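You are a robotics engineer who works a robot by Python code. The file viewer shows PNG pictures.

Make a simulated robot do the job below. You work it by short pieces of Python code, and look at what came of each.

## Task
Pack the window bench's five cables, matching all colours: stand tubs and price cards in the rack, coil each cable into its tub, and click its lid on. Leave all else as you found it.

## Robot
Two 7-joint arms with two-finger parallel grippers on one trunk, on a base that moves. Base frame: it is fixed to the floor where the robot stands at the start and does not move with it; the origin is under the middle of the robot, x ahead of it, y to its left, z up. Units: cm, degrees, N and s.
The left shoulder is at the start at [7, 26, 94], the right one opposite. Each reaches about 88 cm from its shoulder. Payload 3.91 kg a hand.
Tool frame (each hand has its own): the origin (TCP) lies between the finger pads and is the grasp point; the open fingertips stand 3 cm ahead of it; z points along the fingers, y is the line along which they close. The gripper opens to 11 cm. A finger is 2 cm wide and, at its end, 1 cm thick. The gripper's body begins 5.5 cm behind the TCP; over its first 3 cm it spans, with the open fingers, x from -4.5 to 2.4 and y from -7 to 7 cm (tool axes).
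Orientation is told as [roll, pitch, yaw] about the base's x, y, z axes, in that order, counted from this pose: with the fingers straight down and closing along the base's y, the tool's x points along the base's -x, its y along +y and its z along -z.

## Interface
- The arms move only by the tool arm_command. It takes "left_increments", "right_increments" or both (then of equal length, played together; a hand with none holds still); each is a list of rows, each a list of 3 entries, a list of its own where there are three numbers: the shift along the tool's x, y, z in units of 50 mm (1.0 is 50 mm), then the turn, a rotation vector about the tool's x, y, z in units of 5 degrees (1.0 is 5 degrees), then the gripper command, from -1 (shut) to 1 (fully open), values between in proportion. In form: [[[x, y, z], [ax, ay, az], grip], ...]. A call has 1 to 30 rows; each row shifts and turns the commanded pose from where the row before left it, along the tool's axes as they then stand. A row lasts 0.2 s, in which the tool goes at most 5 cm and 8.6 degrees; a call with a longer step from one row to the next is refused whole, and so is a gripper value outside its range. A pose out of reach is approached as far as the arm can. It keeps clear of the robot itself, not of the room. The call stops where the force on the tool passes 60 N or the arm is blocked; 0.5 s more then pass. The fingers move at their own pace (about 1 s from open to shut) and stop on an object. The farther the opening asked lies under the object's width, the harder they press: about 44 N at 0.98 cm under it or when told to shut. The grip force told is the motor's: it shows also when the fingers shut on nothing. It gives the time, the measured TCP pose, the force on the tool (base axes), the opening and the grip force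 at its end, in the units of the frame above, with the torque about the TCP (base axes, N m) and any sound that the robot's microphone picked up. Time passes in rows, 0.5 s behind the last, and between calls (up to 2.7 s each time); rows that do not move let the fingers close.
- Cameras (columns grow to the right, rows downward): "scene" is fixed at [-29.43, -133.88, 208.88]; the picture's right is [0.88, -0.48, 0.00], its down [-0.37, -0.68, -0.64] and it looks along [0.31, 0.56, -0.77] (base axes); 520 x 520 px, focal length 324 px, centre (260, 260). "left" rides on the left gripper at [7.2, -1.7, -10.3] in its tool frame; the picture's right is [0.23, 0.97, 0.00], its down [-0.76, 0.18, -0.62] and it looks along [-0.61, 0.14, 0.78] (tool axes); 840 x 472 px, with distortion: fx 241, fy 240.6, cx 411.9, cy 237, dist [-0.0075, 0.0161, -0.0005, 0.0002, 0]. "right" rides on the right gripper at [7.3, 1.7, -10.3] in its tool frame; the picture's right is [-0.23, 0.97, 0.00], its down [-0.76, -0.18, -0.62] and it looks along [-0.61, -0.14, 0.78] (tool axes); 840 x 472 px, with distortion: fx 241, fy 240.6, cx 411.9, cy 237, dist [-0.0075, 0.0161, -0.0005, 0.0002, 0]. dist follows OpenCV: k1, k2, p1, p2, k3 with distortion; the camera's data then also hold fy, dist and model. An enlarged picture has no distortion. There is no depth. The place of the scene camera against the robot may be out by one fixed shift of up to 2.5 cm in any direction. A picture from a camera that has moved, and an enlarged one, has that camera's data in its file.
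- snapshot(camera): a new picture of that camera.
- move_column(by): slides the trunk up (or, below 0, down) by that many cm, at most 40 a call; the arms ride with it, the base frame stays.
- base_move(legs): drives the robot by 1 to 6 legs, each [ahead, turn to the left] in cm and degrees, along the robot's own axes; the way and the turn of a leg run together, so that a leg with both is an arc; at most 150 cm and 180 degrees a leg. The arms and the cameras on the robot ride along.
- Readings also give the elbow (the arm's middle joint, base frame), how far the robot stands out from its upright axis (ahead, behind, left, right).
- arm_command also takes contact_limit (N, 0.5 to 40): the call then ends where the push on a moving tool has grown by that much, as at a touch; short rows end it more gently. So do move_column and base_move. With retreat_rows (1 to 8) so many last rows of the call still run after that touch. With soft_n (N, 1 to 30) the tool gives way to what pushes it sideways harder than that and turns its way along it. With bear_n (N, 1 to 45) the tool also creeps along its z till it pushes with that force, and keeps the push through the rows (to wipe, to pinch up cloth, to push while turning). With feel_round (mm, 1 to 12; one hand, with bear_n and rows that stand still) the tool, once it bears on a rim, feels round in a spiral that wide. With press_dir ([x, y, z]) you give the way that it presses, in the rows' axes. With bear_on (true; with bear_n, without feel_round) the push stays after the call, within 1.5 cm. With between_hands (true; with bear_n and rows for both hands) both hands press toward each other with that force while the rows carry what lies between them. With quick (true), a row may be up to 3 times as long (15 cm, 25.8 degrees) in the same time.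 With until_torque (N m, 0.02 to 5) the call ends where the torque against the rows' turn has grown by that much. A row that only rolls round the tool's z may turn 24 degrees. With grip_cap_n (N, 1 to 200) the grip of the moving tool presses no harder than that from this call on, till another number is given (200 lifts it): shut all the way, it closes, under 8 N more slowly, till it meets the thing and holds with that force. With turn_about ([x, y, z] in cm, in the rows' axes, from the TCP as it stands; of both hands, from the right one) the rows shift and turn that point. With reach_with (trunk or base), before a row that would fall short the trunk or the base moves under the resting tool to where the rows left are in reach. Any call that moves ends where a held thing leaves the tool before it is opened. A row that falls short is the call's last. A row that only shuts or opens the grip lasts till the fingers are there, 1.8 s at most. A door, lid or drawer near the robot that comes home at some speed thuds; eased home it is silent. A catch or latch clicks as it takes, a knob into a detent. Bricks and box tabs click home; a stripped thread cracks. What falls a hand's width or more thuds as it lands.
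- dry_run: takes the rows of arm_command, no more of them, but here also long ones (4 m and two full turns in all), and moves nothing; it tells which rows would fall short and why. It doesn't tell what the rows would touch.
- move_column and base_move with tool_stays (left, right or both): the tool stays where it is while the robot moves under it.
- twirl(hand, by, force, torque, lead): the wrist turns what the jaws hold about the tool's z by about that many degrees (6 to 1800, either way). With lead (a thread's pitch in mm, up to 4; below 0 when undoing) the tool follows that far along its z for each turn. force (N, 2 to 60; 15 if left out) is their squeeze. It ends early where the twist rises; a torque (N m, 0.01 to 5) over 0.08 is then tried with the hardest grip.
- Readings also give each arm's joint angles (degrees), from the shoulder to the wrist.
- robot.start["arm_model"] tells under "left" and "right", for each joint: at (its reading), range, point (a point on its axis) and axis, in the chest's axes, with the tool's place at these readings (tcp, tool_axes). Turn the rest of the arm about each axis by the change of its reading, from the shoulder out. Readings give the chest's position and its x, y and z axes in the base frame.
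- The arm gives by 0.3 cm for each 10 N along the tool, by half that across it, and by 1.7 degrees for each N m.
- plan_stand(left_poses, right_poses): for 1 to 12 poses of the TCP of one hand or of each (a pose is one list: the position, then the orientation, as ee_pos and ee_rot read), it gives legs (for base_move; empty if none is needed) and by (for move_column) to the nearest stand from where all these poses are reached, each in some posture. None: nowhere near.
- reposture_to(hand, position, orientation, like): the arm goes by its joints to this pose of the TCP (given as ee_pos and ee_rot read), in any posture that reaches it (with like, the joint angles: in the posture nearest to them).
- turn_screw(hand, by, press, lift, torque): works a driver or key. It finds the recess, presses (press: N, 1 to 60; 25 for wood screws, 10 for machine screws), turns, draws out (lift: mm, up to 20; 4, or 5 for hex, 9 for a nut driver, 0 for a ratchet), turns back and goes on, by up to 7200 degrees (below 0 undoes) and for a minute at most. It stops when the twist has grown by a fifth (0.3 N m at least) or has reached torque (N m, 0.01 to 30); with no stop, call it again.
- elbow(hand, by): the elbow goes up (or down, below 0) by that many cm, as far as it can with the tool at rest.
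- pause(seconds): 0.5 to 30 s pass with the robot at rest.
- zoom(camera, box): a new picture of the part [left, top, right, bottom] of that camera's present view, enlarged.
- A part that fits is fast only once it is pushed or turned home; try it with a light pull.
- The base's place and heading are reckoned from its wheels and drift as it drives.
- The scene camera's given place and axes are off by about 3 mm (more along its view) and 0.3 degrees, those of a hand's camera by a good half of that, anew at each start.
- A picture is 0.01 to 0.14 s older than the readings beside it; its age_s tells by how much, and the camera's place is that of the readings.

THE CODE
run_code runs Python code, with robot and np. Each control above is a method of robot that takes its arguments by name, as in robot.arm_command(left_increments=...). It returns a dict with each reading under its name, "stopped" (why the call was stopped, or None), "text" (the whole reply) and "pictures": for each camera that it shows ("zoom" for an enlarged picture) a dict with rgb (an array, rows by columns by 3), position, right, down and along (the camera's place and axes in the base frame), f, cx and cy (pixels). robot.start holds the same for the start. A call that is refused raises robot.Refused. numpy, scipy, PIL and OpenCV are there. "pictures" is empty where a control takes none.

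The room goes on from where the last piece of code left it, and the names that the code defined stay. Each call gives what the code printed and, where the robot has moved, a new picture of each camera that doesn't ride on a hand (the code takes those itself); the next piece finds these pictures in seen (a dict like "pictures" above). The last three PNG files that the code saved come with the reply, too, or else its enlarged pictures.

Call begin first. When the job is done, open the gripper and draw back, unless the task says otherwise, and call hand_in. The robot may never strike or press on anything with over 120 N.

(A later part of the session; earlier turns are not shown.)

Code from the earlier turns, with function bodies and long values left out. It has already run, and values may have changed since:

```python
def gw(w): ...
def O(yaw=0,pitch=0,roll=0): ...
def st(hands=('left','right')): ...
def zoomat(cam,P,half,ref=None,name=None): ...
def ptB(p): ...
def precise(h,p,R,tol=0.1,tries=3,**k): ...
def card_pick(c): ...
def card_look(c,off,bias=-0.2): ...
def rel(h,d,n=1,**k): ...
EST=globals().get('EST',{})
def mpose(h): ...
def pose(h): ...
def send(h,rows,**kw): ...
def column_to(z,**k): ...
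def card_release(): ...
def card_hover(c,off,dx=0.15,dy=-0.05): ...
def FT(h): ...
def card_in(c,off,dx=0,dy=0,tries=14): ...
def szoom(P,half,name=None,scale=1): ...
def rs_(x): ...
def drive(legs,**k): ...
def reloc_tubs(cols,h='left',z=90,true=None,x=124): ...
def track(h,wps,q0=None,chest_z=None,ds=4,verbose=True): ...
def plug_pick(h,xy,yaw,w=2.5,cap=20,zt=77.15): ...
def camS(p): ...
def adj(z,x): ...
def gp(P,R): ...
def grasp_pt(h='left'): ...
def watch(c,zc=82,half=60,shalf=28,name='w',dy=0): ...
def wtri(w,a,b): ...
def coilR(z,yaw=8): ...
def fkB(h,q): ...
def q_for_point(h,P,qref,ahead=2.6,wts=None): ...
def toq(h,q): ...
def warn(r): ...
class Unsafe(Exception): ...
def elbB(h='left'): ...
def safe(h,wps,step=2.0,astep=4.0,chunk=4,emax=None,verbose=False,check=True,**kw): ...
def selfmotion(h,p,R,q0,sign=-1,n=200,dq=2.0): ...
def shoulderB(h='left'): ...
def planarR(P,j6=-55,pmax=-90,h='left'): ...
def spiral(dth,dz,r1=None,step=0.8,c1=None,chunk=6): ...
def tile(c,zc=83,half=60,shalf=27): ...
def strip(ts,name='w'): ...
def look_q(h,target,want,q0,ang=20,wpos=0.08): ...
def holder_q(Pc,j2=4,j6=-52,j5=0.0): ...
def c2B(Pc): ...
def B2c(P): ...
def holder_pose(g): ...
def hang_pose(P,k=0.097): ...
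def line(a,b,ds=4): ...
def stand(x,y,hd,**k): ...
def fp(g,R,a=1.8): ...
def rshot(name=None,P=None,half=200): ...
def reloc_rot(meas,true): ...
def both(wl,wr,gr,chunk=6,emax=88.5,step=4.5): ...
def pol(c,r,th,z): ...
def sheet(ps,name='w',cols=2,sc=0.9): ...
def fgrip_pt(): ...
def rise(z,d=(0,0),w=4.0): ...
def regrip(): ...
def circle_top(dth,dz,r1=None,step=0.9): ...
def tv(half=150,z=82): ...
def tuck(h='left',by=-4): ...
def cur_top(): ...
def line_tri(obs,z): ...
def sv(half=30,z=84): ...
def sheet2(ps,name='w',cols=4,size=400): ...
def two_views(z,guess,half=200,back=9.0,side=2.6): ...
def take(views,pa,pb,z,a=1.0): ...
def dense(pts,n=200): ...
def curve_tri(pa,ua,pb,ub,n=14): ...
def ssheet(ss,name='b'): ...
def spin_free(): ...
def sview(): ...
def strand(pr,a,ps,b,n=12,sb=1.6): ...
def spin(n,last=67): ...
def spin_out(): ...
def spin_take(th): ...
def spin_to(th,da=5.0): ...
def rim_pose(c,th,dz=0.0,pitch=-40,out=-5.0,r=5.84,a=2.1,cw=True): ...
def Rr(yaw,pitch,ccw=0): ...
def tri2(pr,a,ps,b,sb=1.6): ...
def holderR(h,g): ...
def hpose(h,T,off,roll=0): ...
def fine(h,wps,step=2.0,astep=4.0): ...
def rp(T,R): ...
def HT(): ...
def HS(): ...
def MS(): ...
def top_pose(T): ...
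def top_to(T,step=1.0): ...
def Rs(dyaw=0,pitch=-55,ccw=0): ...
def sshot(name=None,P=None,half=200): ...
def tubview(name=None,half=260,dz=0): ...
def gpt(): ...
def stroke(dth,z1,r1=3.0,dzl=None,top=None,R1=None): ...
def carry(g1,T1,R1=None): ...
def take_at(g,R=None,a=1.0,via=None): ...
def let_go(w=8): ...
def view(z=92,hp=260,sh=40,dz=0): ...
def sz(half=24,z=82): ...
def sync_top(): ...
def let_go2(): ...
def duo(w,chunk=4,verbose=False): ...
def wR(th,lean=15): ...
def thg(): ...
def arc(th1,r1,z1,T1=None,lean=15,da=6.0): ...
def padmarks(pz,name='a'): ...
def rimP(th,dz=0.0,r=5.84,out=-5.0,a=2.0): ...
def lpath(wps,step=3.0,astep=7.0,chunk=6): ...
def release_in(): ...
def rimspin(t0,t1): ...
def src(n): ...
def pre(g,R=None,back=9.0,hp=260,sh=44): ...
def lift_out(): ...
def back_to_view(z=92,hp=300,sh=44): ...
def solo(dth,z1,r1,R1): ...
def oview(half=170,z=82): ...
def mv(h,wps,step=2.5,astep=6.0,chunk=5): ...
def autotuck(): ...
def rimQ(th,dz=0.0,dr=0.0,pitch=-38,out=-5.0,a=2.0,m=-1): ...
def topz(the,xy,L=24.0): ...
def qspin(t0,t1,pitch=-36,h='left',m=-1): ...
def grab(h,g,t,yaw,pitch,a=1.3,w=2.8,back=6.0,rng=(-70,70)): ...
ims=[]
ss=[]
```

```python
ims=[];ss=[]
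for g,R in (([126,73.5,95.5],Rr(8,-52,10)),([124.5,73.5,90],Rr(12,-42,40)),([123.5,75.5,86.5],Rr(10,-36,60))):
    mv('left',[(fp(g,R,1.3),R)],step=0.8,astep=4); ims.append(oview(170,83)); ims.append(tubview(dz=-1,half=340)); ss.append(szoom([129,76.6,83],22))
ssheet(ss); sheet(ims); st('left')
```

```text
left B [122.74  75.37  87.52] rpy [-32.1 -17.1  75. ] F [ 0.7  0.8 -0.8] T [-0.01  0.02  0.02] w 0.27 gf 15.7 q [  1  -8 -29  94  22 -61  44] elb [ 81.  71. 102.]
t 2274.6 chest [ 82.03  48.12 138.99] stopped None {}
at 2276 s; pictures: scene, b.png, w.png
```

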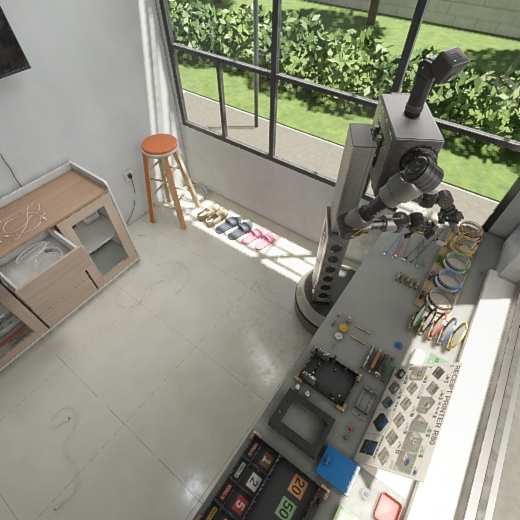

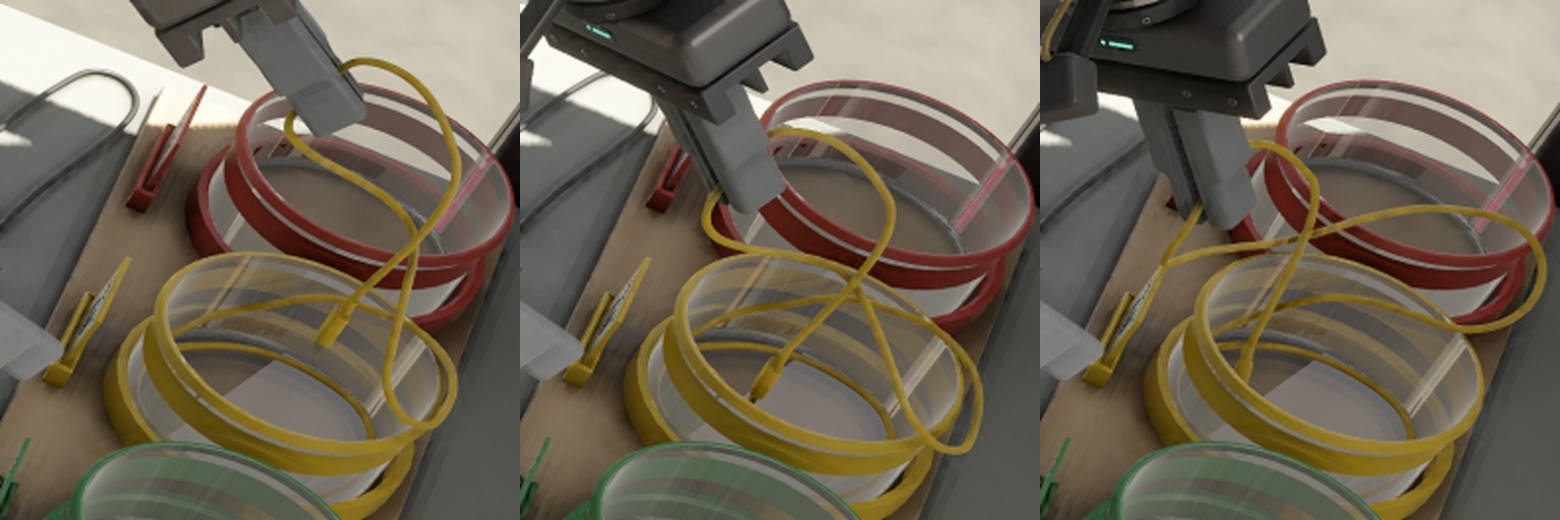

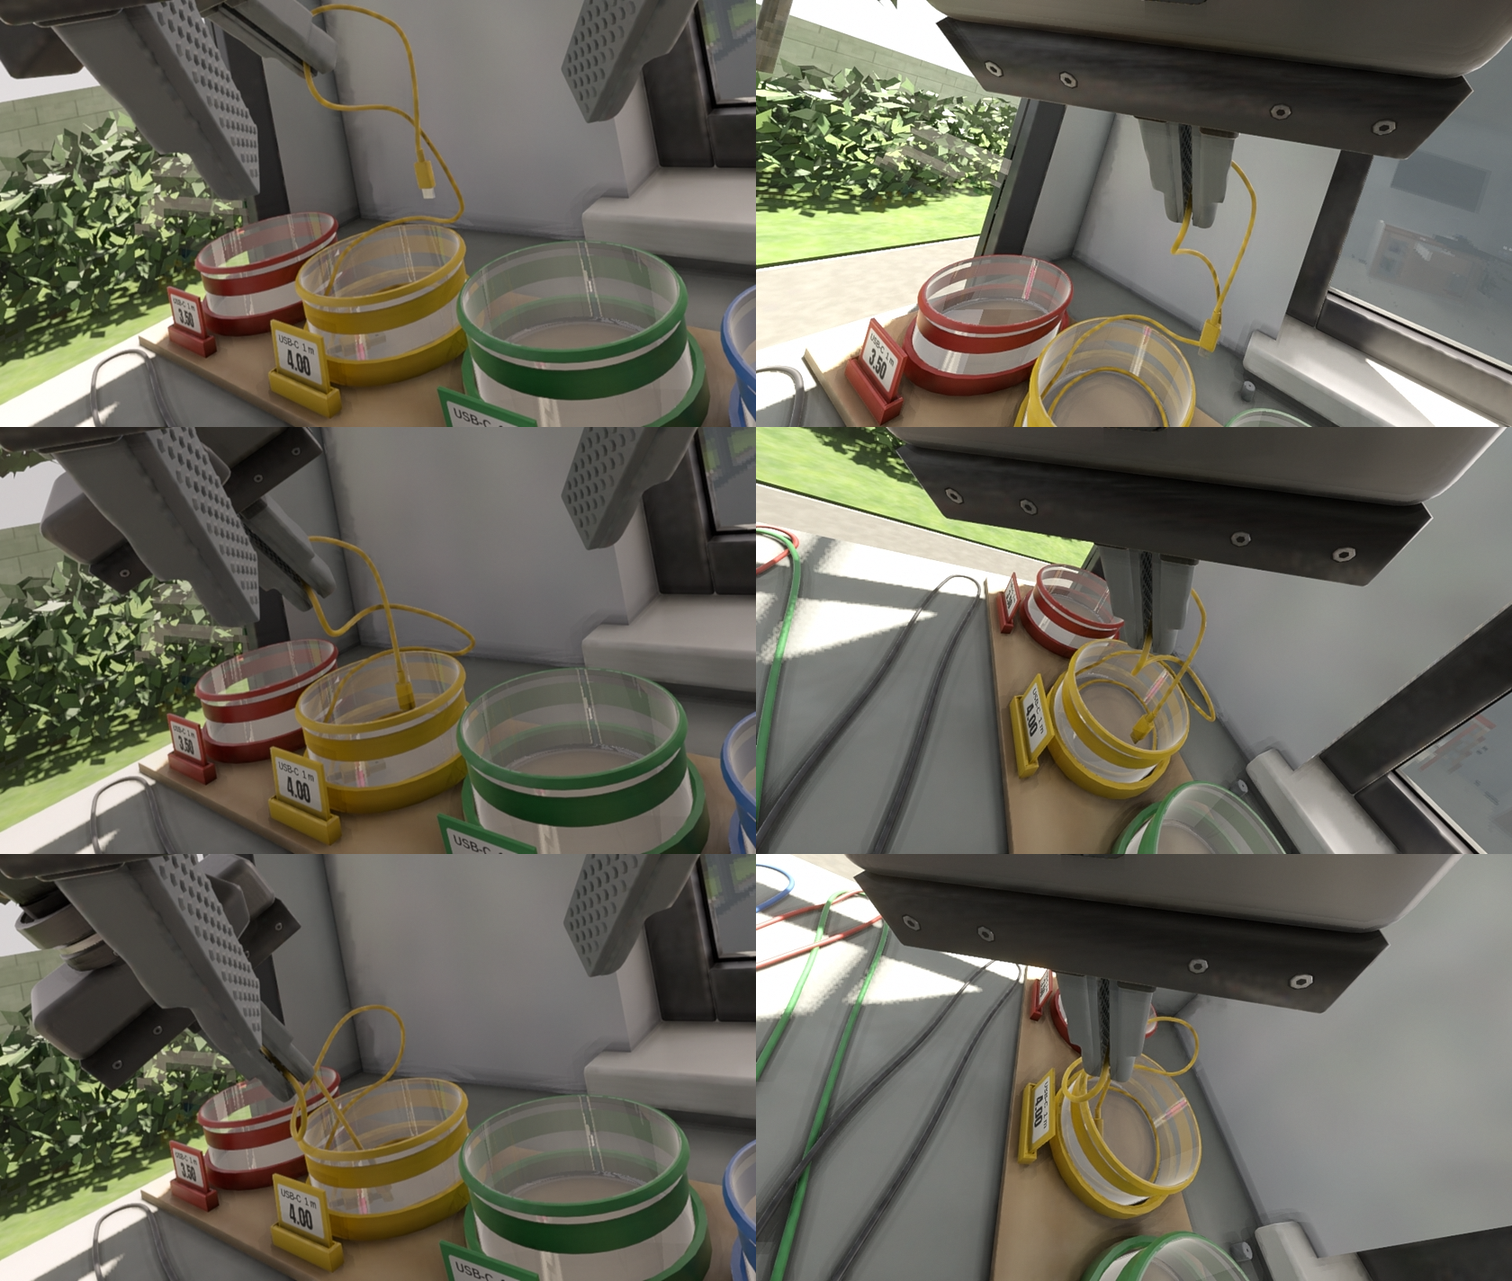

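```python
ims=[]
for g,R in (([125,74,91],Rr(12,-42,35)),([128,74.5,98],Rr(5,-55,0)),([131.5,76.5,103],Rr(-8,-62,-12)),([133,77.5,104.5],Rr(-15,-62,-15))):
    mv('left',[(fp(g,R,1.3),R)],step=1,astep=4)
ims.append(oview(220,87))
mv('right',[([121,66,90],O(55,-38),gw(1.4))])
ims+=qspin(145,212,h='right')
sheet(ims); ssheet([sz(26,86)]); st()
```

```text
spin 145 212 w 0.64 F [ 0.4 -0.2  1.4]
left B [131.95  77.82 105.17] rpy [ 26.4 -58.4 -44.9] F [-0.1 -0.  -0.4] T [-0.01 -0.02 -0.04] w 0.27 gf 16.4 q [ 18  -2 -12 100 -48 -48   9] elb [ 89.  80. 104.]
right B [125.31  70.99  85.48] rpy [  6.1 -35.9 118.5] F [ 0.4 -0.2 -0.2] T [ 0.03 -0.01  0.02] w 1.43 gf 0.1 q [ 34   6 -34  57 -74 -30   9] elb [122.  40. 109.]
t 2305.9 chest [ 82.07  48.11 138.98] stopped None {}
at 2307 s; pictures: scene, w.png, b.png
```

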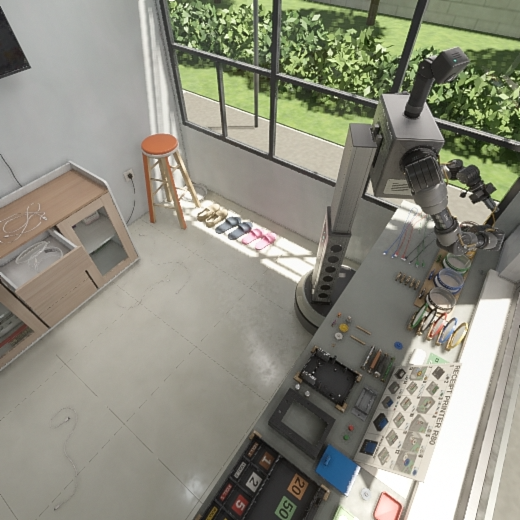

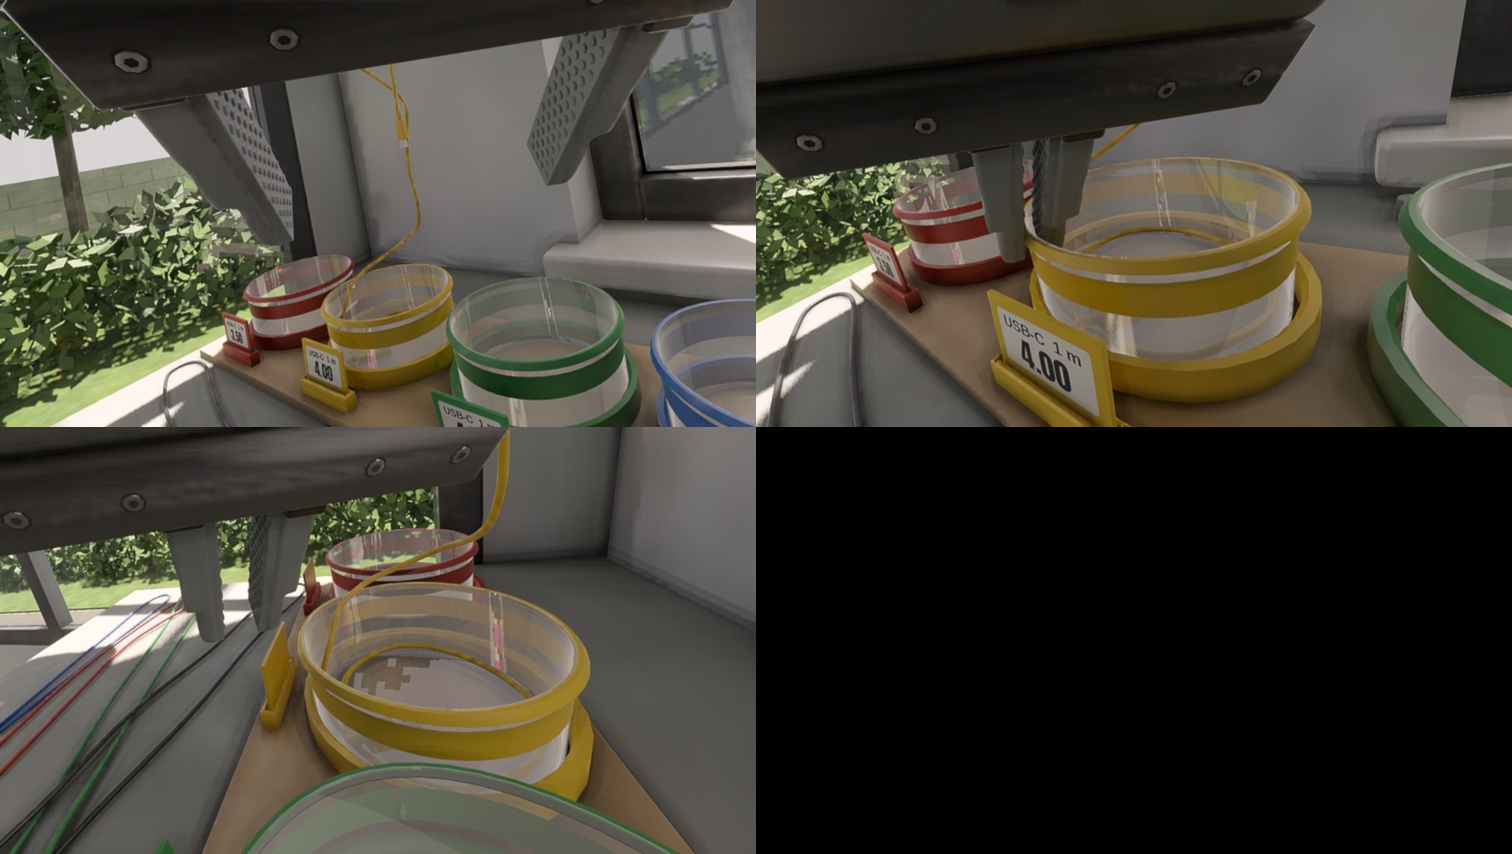

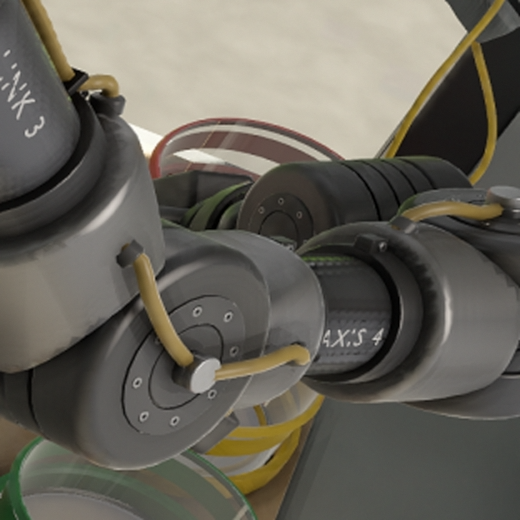

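```python
ims=[]
for t0,t1 in ((180,214),(138,214),(138,214),(138,214)):
    ims+=qspin(t0,t1,h='right')[1:]
mv('right',[([121,64,91],O(70,-42),gw(9)),([116,56,94],O(48,-52),gw(9))]); ims.append(oview(220,87))
sheet(ims); ssheet([sz(26,86)]); st()
```

```text
spin 180 214 w 0.69 F [-0.8 -1.1 -0.5]
spin 138 214 w 0.65 F [-1.5 -0.1  3.6]
spin 138 214 w 0.74 F [-0.4  0.7  1. ]
spin 138 214 w 0.64 F [0.2 0.8 1.6]
left B [132.03  77.93 105.1 ] rpy [ 26.3 -58.4 -44.8] F [ 0.1 -0.7 -0.1] T [-0.   -0.01  0.02] w 0.27 gf 16.2 q [ 18  -2 -12 100 -48 -48   9] elb [ 88.  80. 104.]
right B [116.03  56.01  93.93] rpy [  0. -52.  48.] F [ 0.4  0.2 -0.5] T [-0.02  0.01  0.02] w 8.94 gf 0.0 q [-17  18 -53 125  46 -44 -14] elb [ 98.  18. 103.]
t 2369.3 chest [ 82.1   47.93 139.07] stopped None {}
at 2369 s; pictures: scene, w.png, b.png
```

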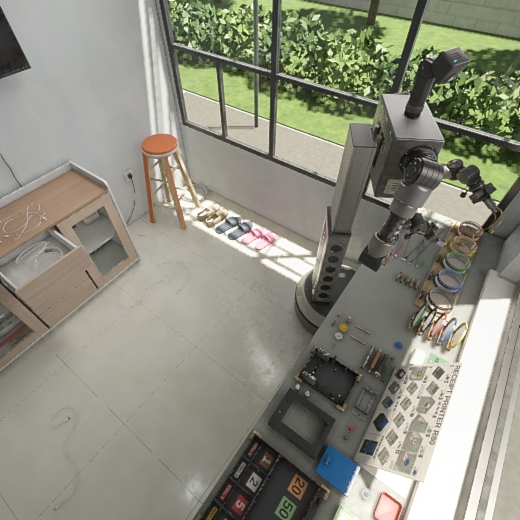

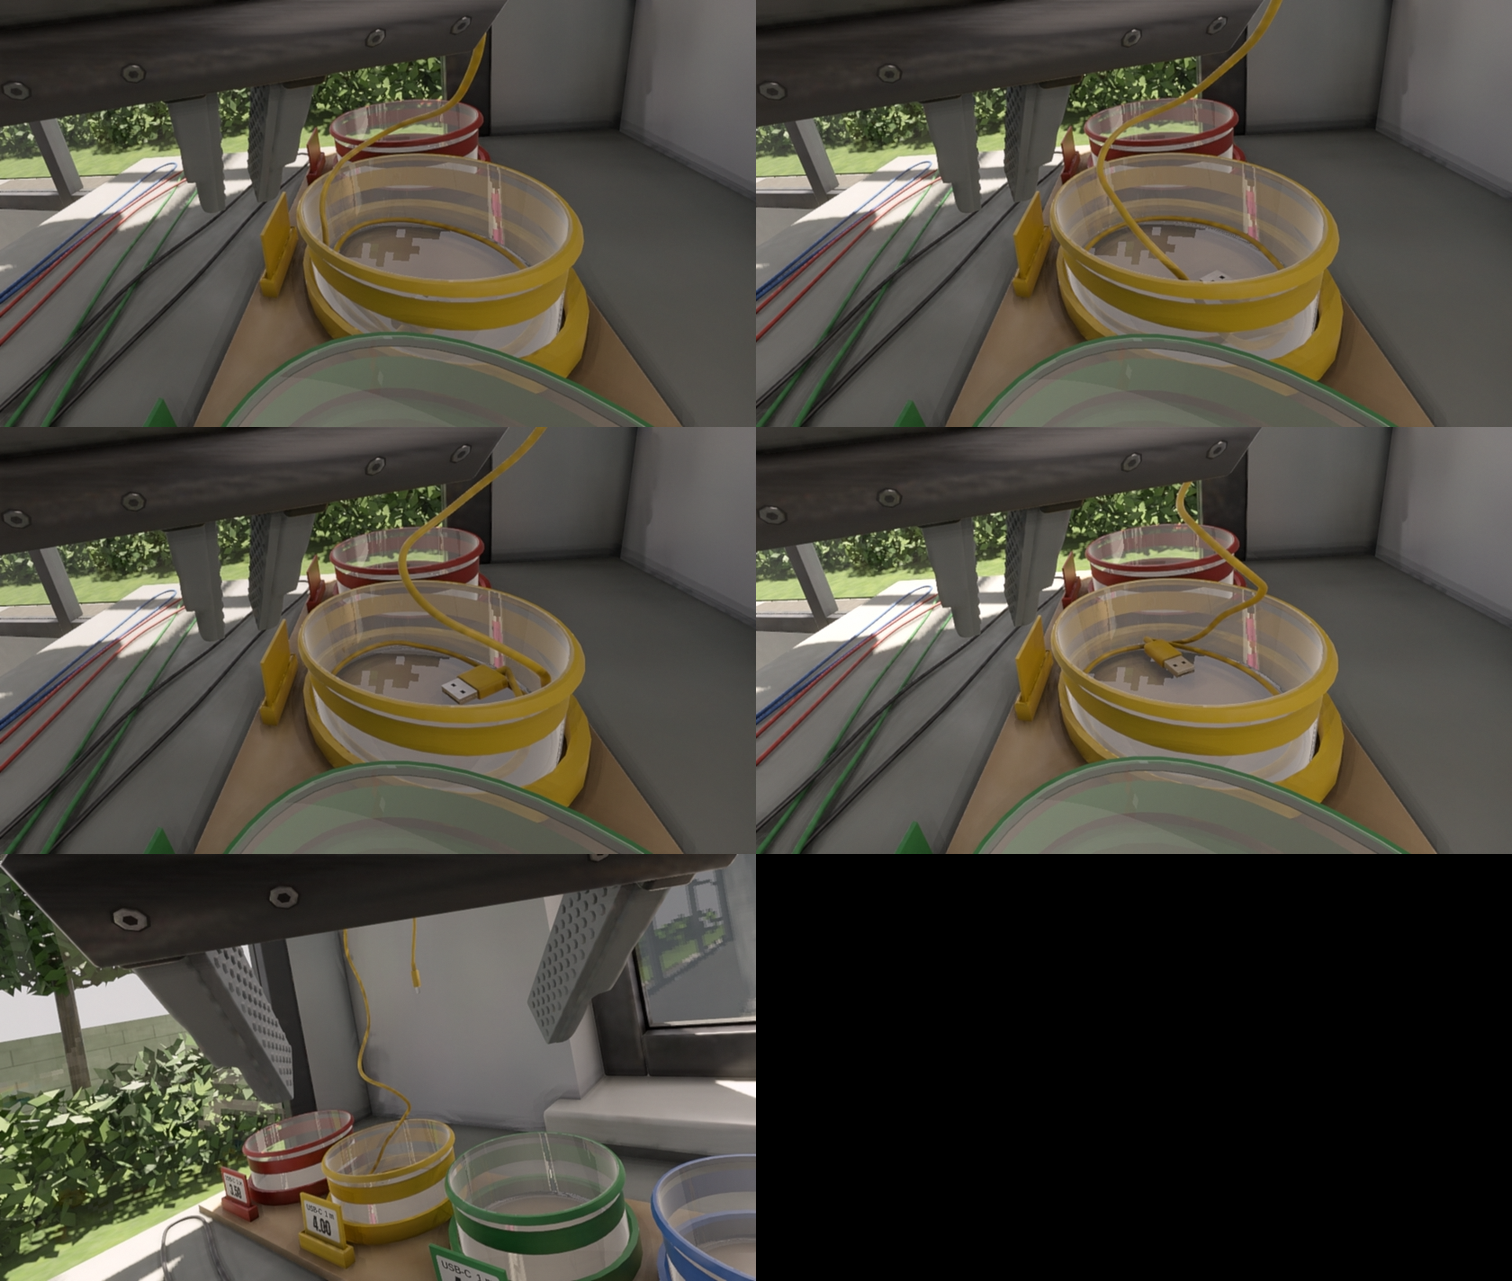

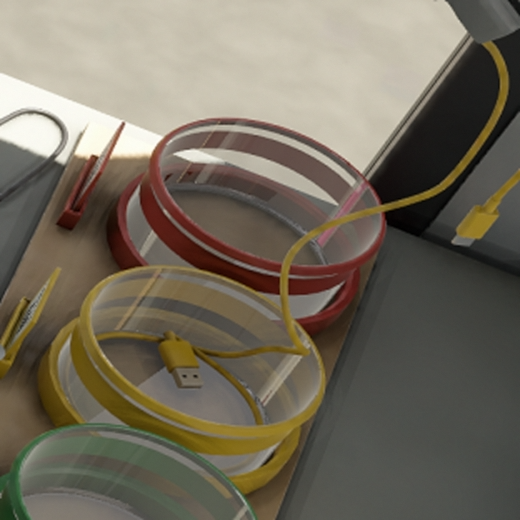

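```python
R=Rr(-12,-60,-18); mv('left',[(fp([133,75.5,100.5],R,1.3),R)],step=0.8,astep=4)
pr=zoomat('right',[132,77,88],230,None,'a'); ps=szoom([132,77,88],27,'c',1.6)
```

```text
at 2373 s; pictures: scene, a.png, c.png
```

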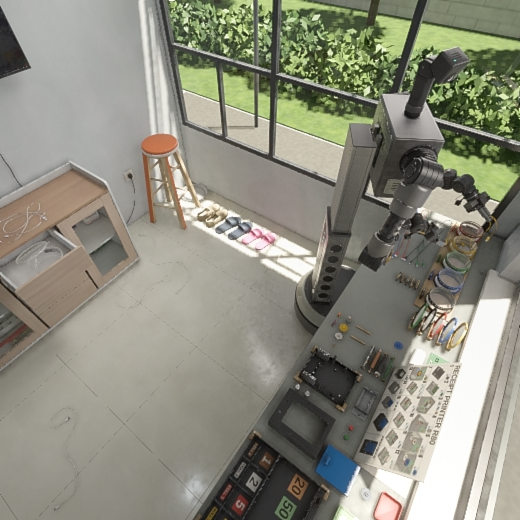

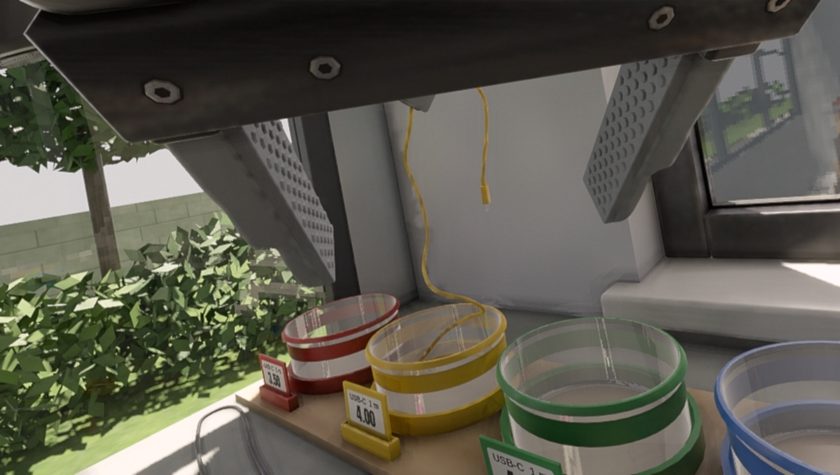

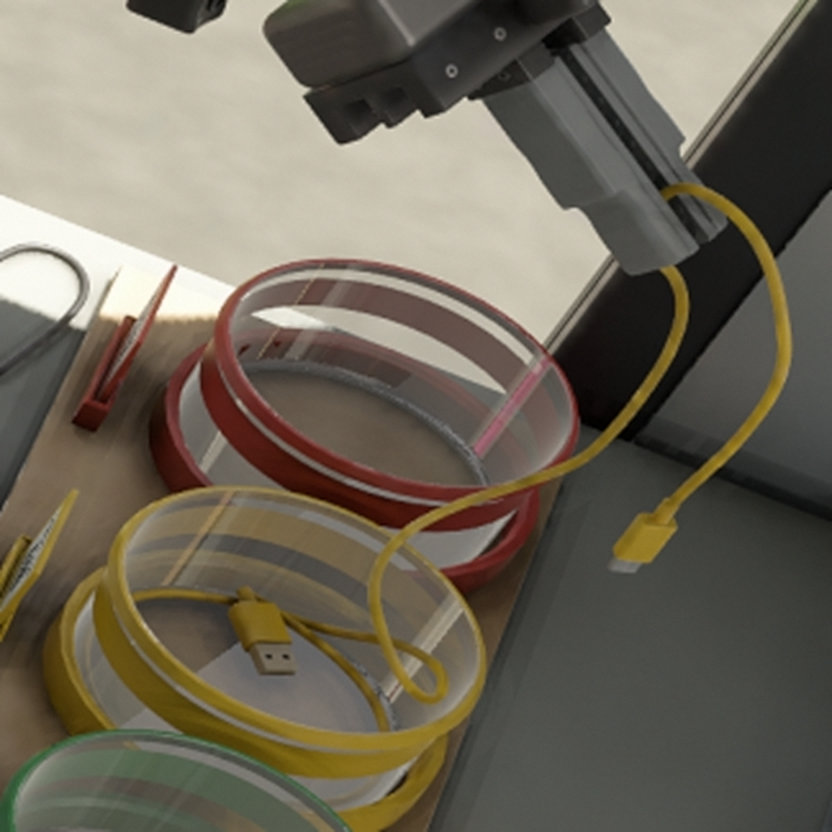

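```python
ims=[];ss=[]
for g,R in (([130.5,75.5,96.5],Rr(-5,-55,-10)),([129,77,93],Rr(0,-50,-5)),([129.5,78.5,90],Rr(0,-45,-5))):
    mv('left',[(fp(g,R,1.3),R)],step=0.8,astep=4); ims.append(oview(150,84)); ims.append(tubview(dz=0,half=340)); ss.append(sz(22,84))
ssheet(ss); sheet(ims); st('left')
```

```text
left B [128.62  78.46  90.96] rpy [  5.  -44.8  -7.1] F [-0.   0.9 -0.2] T [-0.03  0.    0.  ] w 0.27 gf 16.3 q [  8  -6 -19  90  -9 -55  -6] elb [ 84.  75. 102.]
t 2380.1 chest [ 82.1   47.98 138.95] stopped None {}
at 2381 s; pictures: scene, b.png, w.png
```

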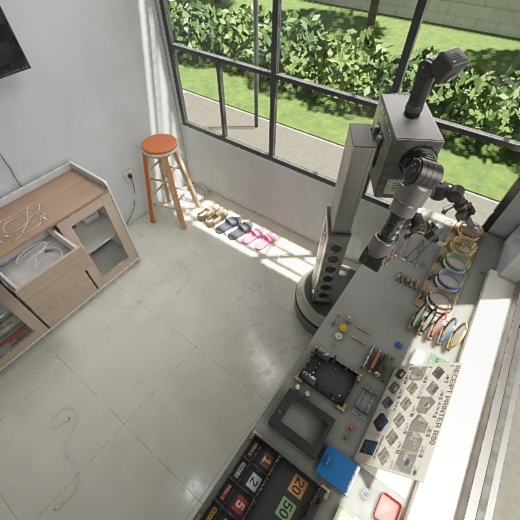

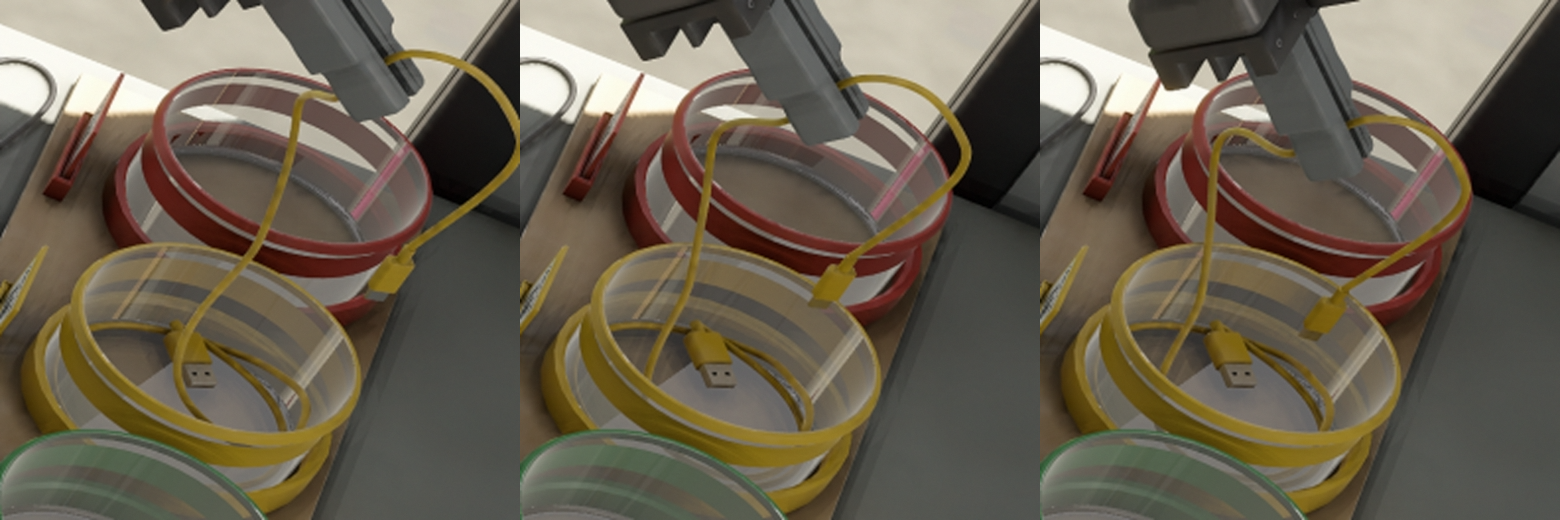

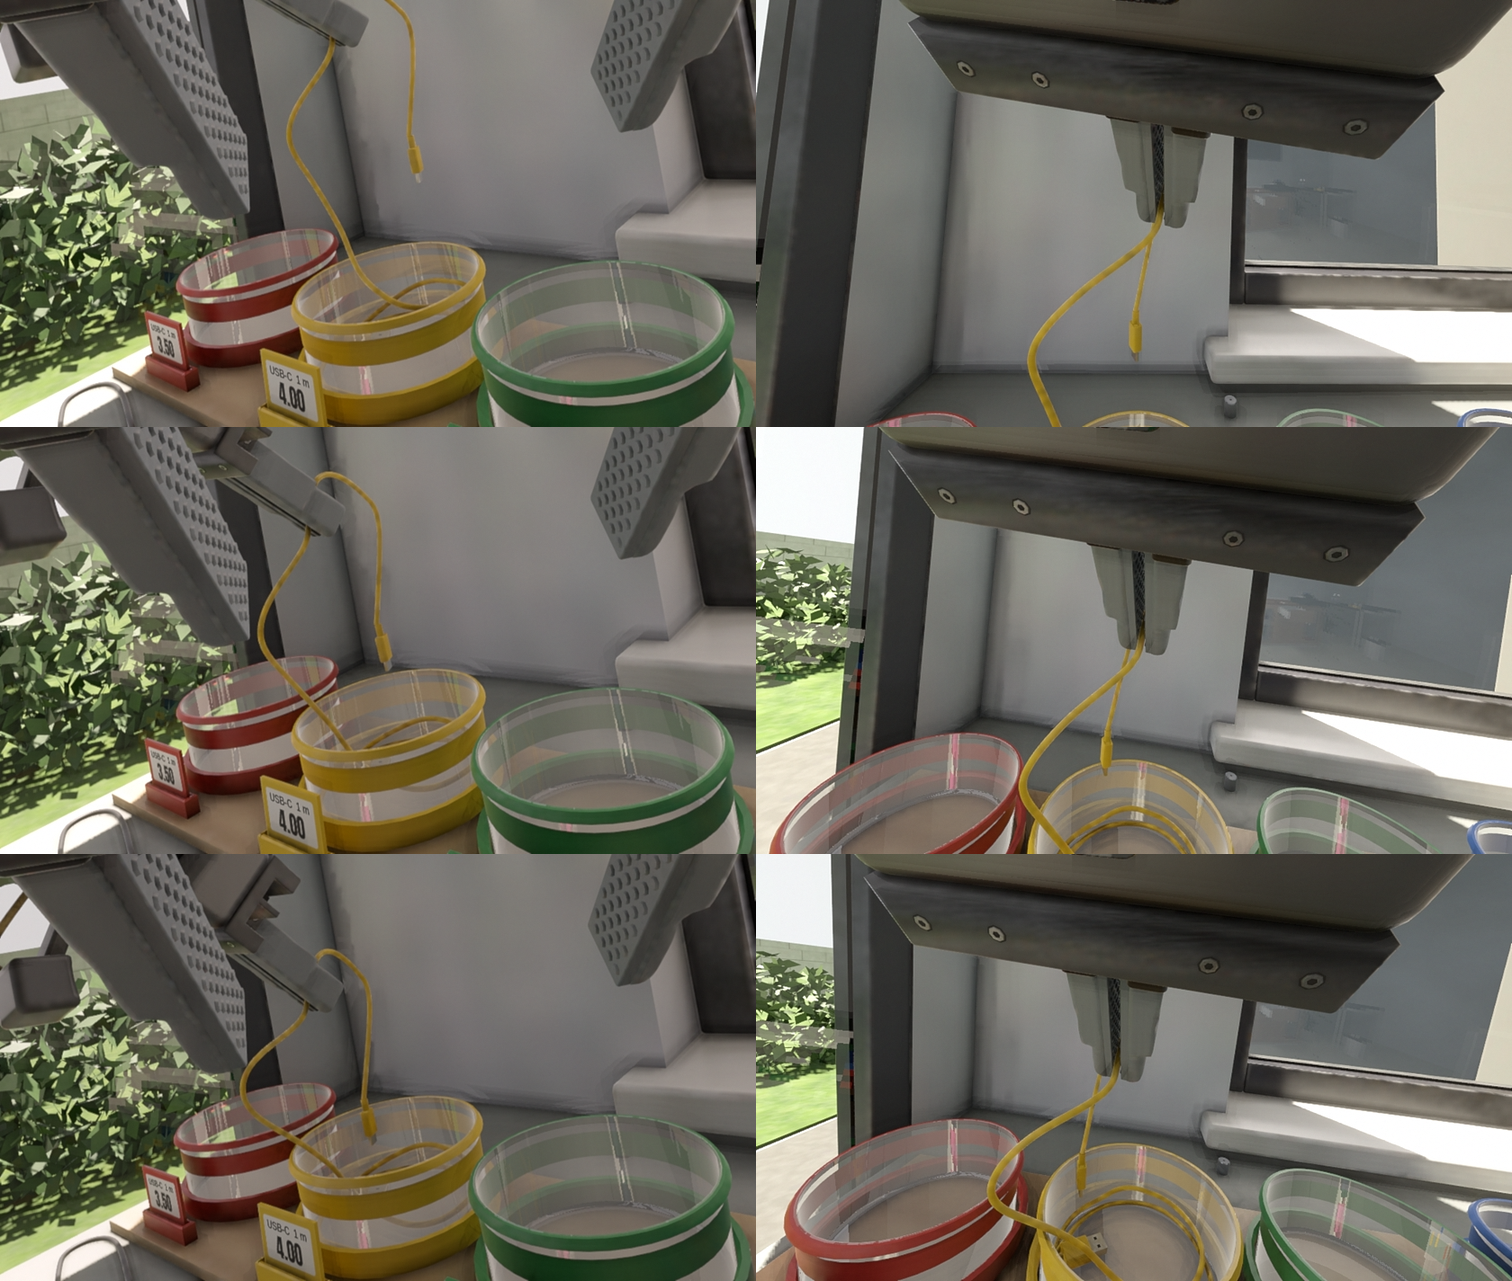

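```python
ims=[];ss=[]
for g,R in (([130.8,78.8,88.3],Rr(-3,-38,-42)),([133,78.5,85.5],Rr(-2,-28,-70))):
    mv('left',[(fp(g,R,1.3),R)],step=0.7,astep=4); ims.append(oview(130,82)); ims.append(tubview(dz=-1,half=320)); ss.append(sz(20,82))
ssheet(ss); sheet(ims); st('left')
```

```text
left B [132.38  78.49  86.62] rpy [ 26.6  -9.3 -74.2] F [1.1 0.6 0.4] T [ 0.   -0.02  0.  ] w 0.26 gf 16.0 q [ 30   1 -38  67 -30 -58 -33] elb [ 94.  84. 107.]
t 2390.4 chest [ 82.14  47.96 138.95] stopped None {}
at 2391 s; pictures: scene, b.png, w.png
```

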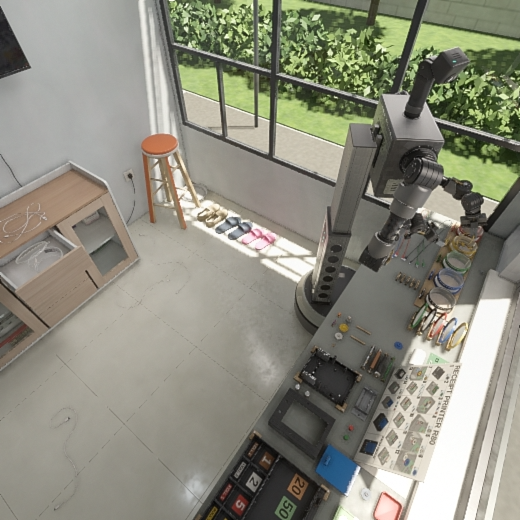

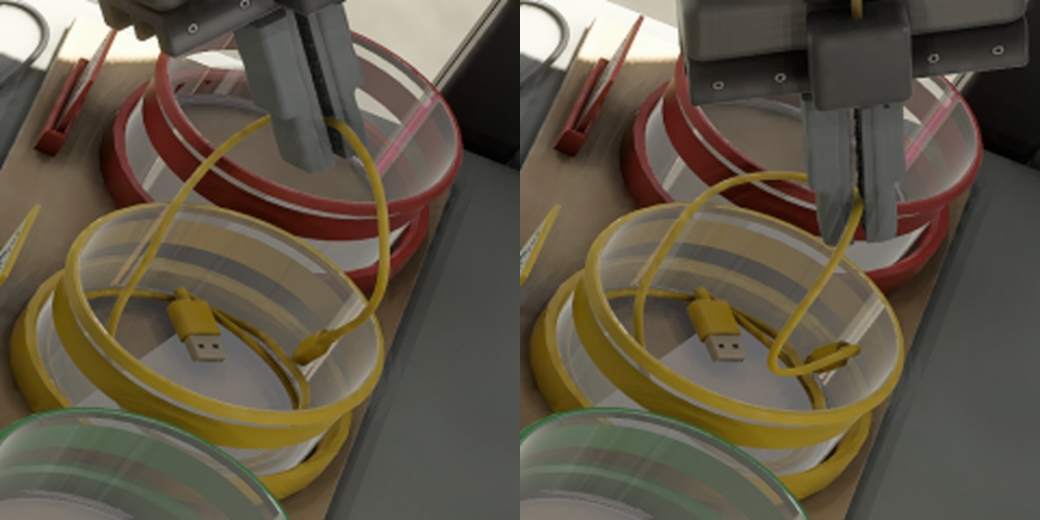

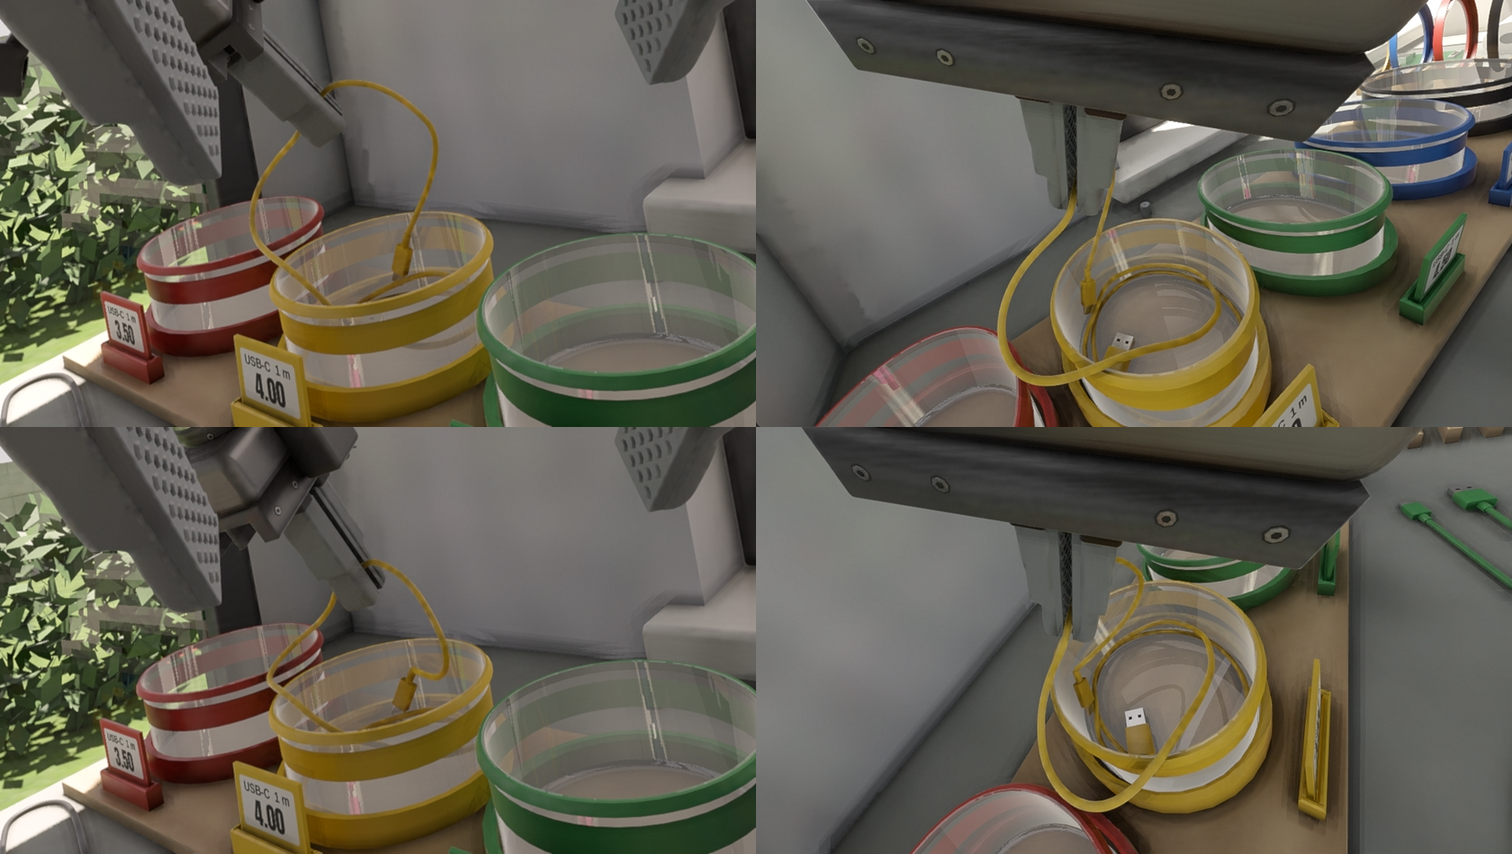

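```python
ims=[];ss=[]
for g,R in (([135,76.3,84.6],Rr(0,-20,-88)),([135.3,74.8,83],Rr(3,-16,-105))):
    mv('left',[(fp(g,R,1.3),R)],step=0.6,astep=4); ims.append(oview(130,82)); ims.append(tubview(dz=-1,half=320)); ss.append(sz(20,82))
ssheet(ss); sheet(ims); st('left')
```

```text
left B [135.    74.8   84.28] rpy [  15.5    4.1 -101.5] F [ 0.   0.5 -0.1] T [ 0.    0.03 -0.01] w 0.26 gf 16.3 q [ 44  -9 -48  39 -37 -54 -51] elb [102.  81. 114.]
t 2393.8 chest [ 82.06  47.85 139.06] stopped None {}
at 2394 s; pictures: scene, b.png, w.png
```

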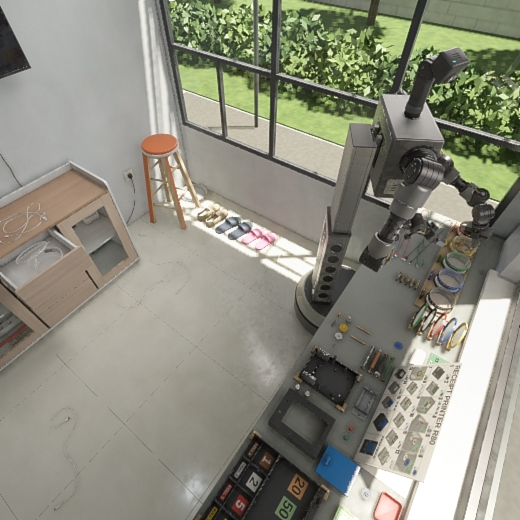

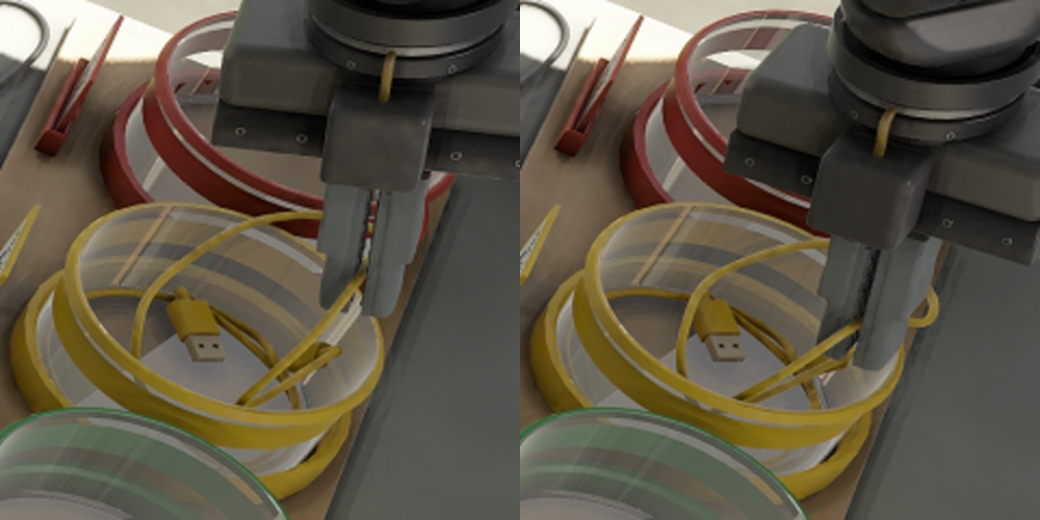

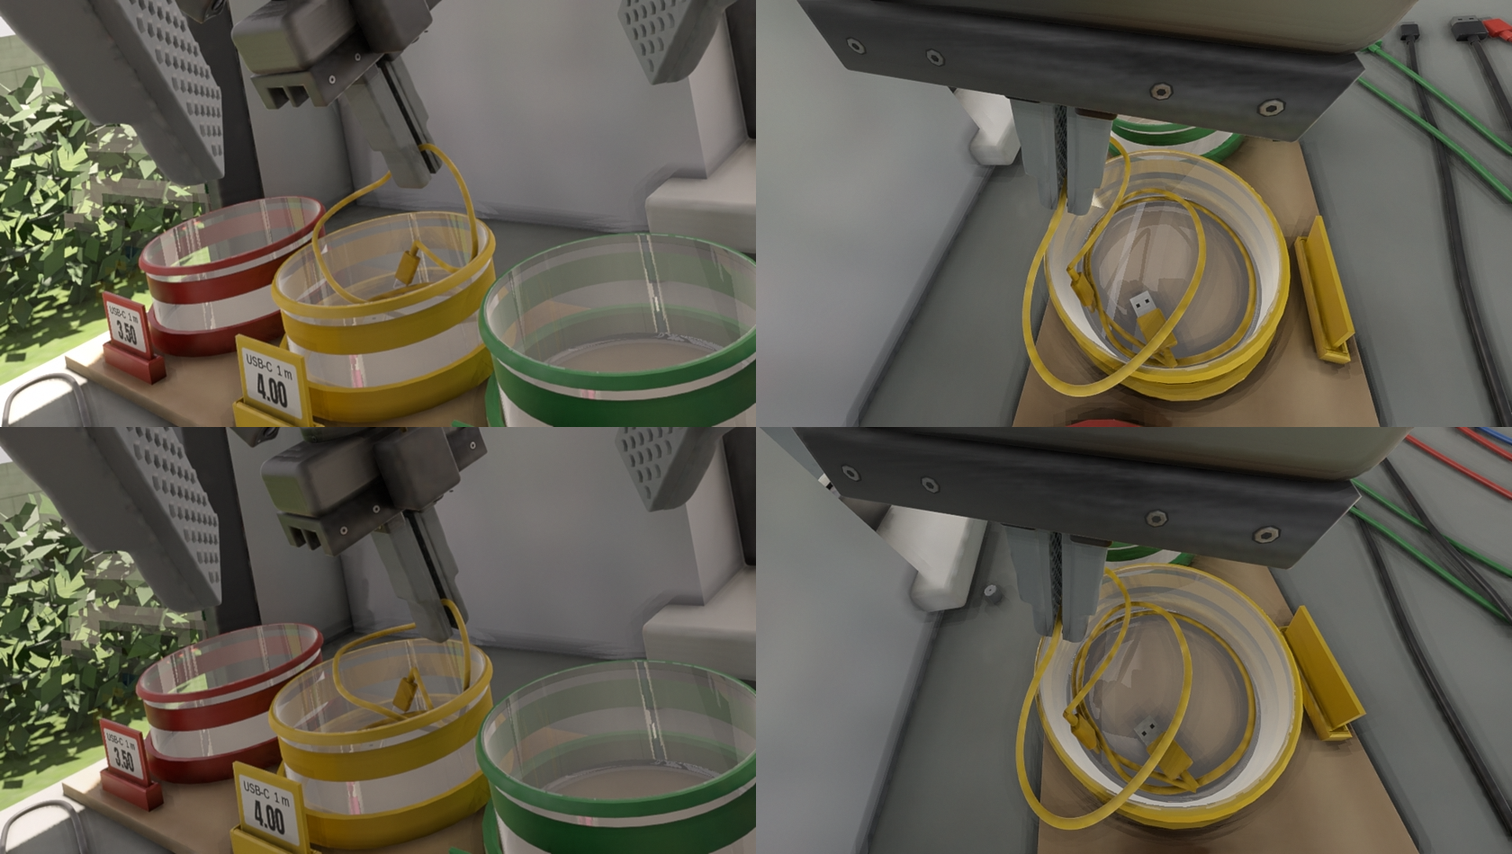

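```python
ims=[];ss=[]
for g,R in (([133.3,74.3,82.8],Rr(3,-16,-103)),([131.3,74.3,82.3],Rr(3,-14,-103))):
    mv('left',[(fp(g,R,1.3),R)],step=0.5,astep=4); ims.append(oview(130,82)); ims.append(tubview(dz=-1,half=320)); ss.append(sz(20,82))
ssheet(ss); sheet(ims); st('left')
```

```text
left B [130.96  74.28  83.56] rpy [ 13.6   3.1 -99.6] F [-0.1 -0.2  0.3] T [ 0.02 -0.03 -0.04] w 0.26 gf 16.0 q [ 38  -5 -47  51 -43 -61 -44] elb [ 99.  83. 111.]
t 2396.5 chest [ 82.09  47.96 138.93] stopped None {}
at 2396 s; pictures: scene, b.png, w.png
```

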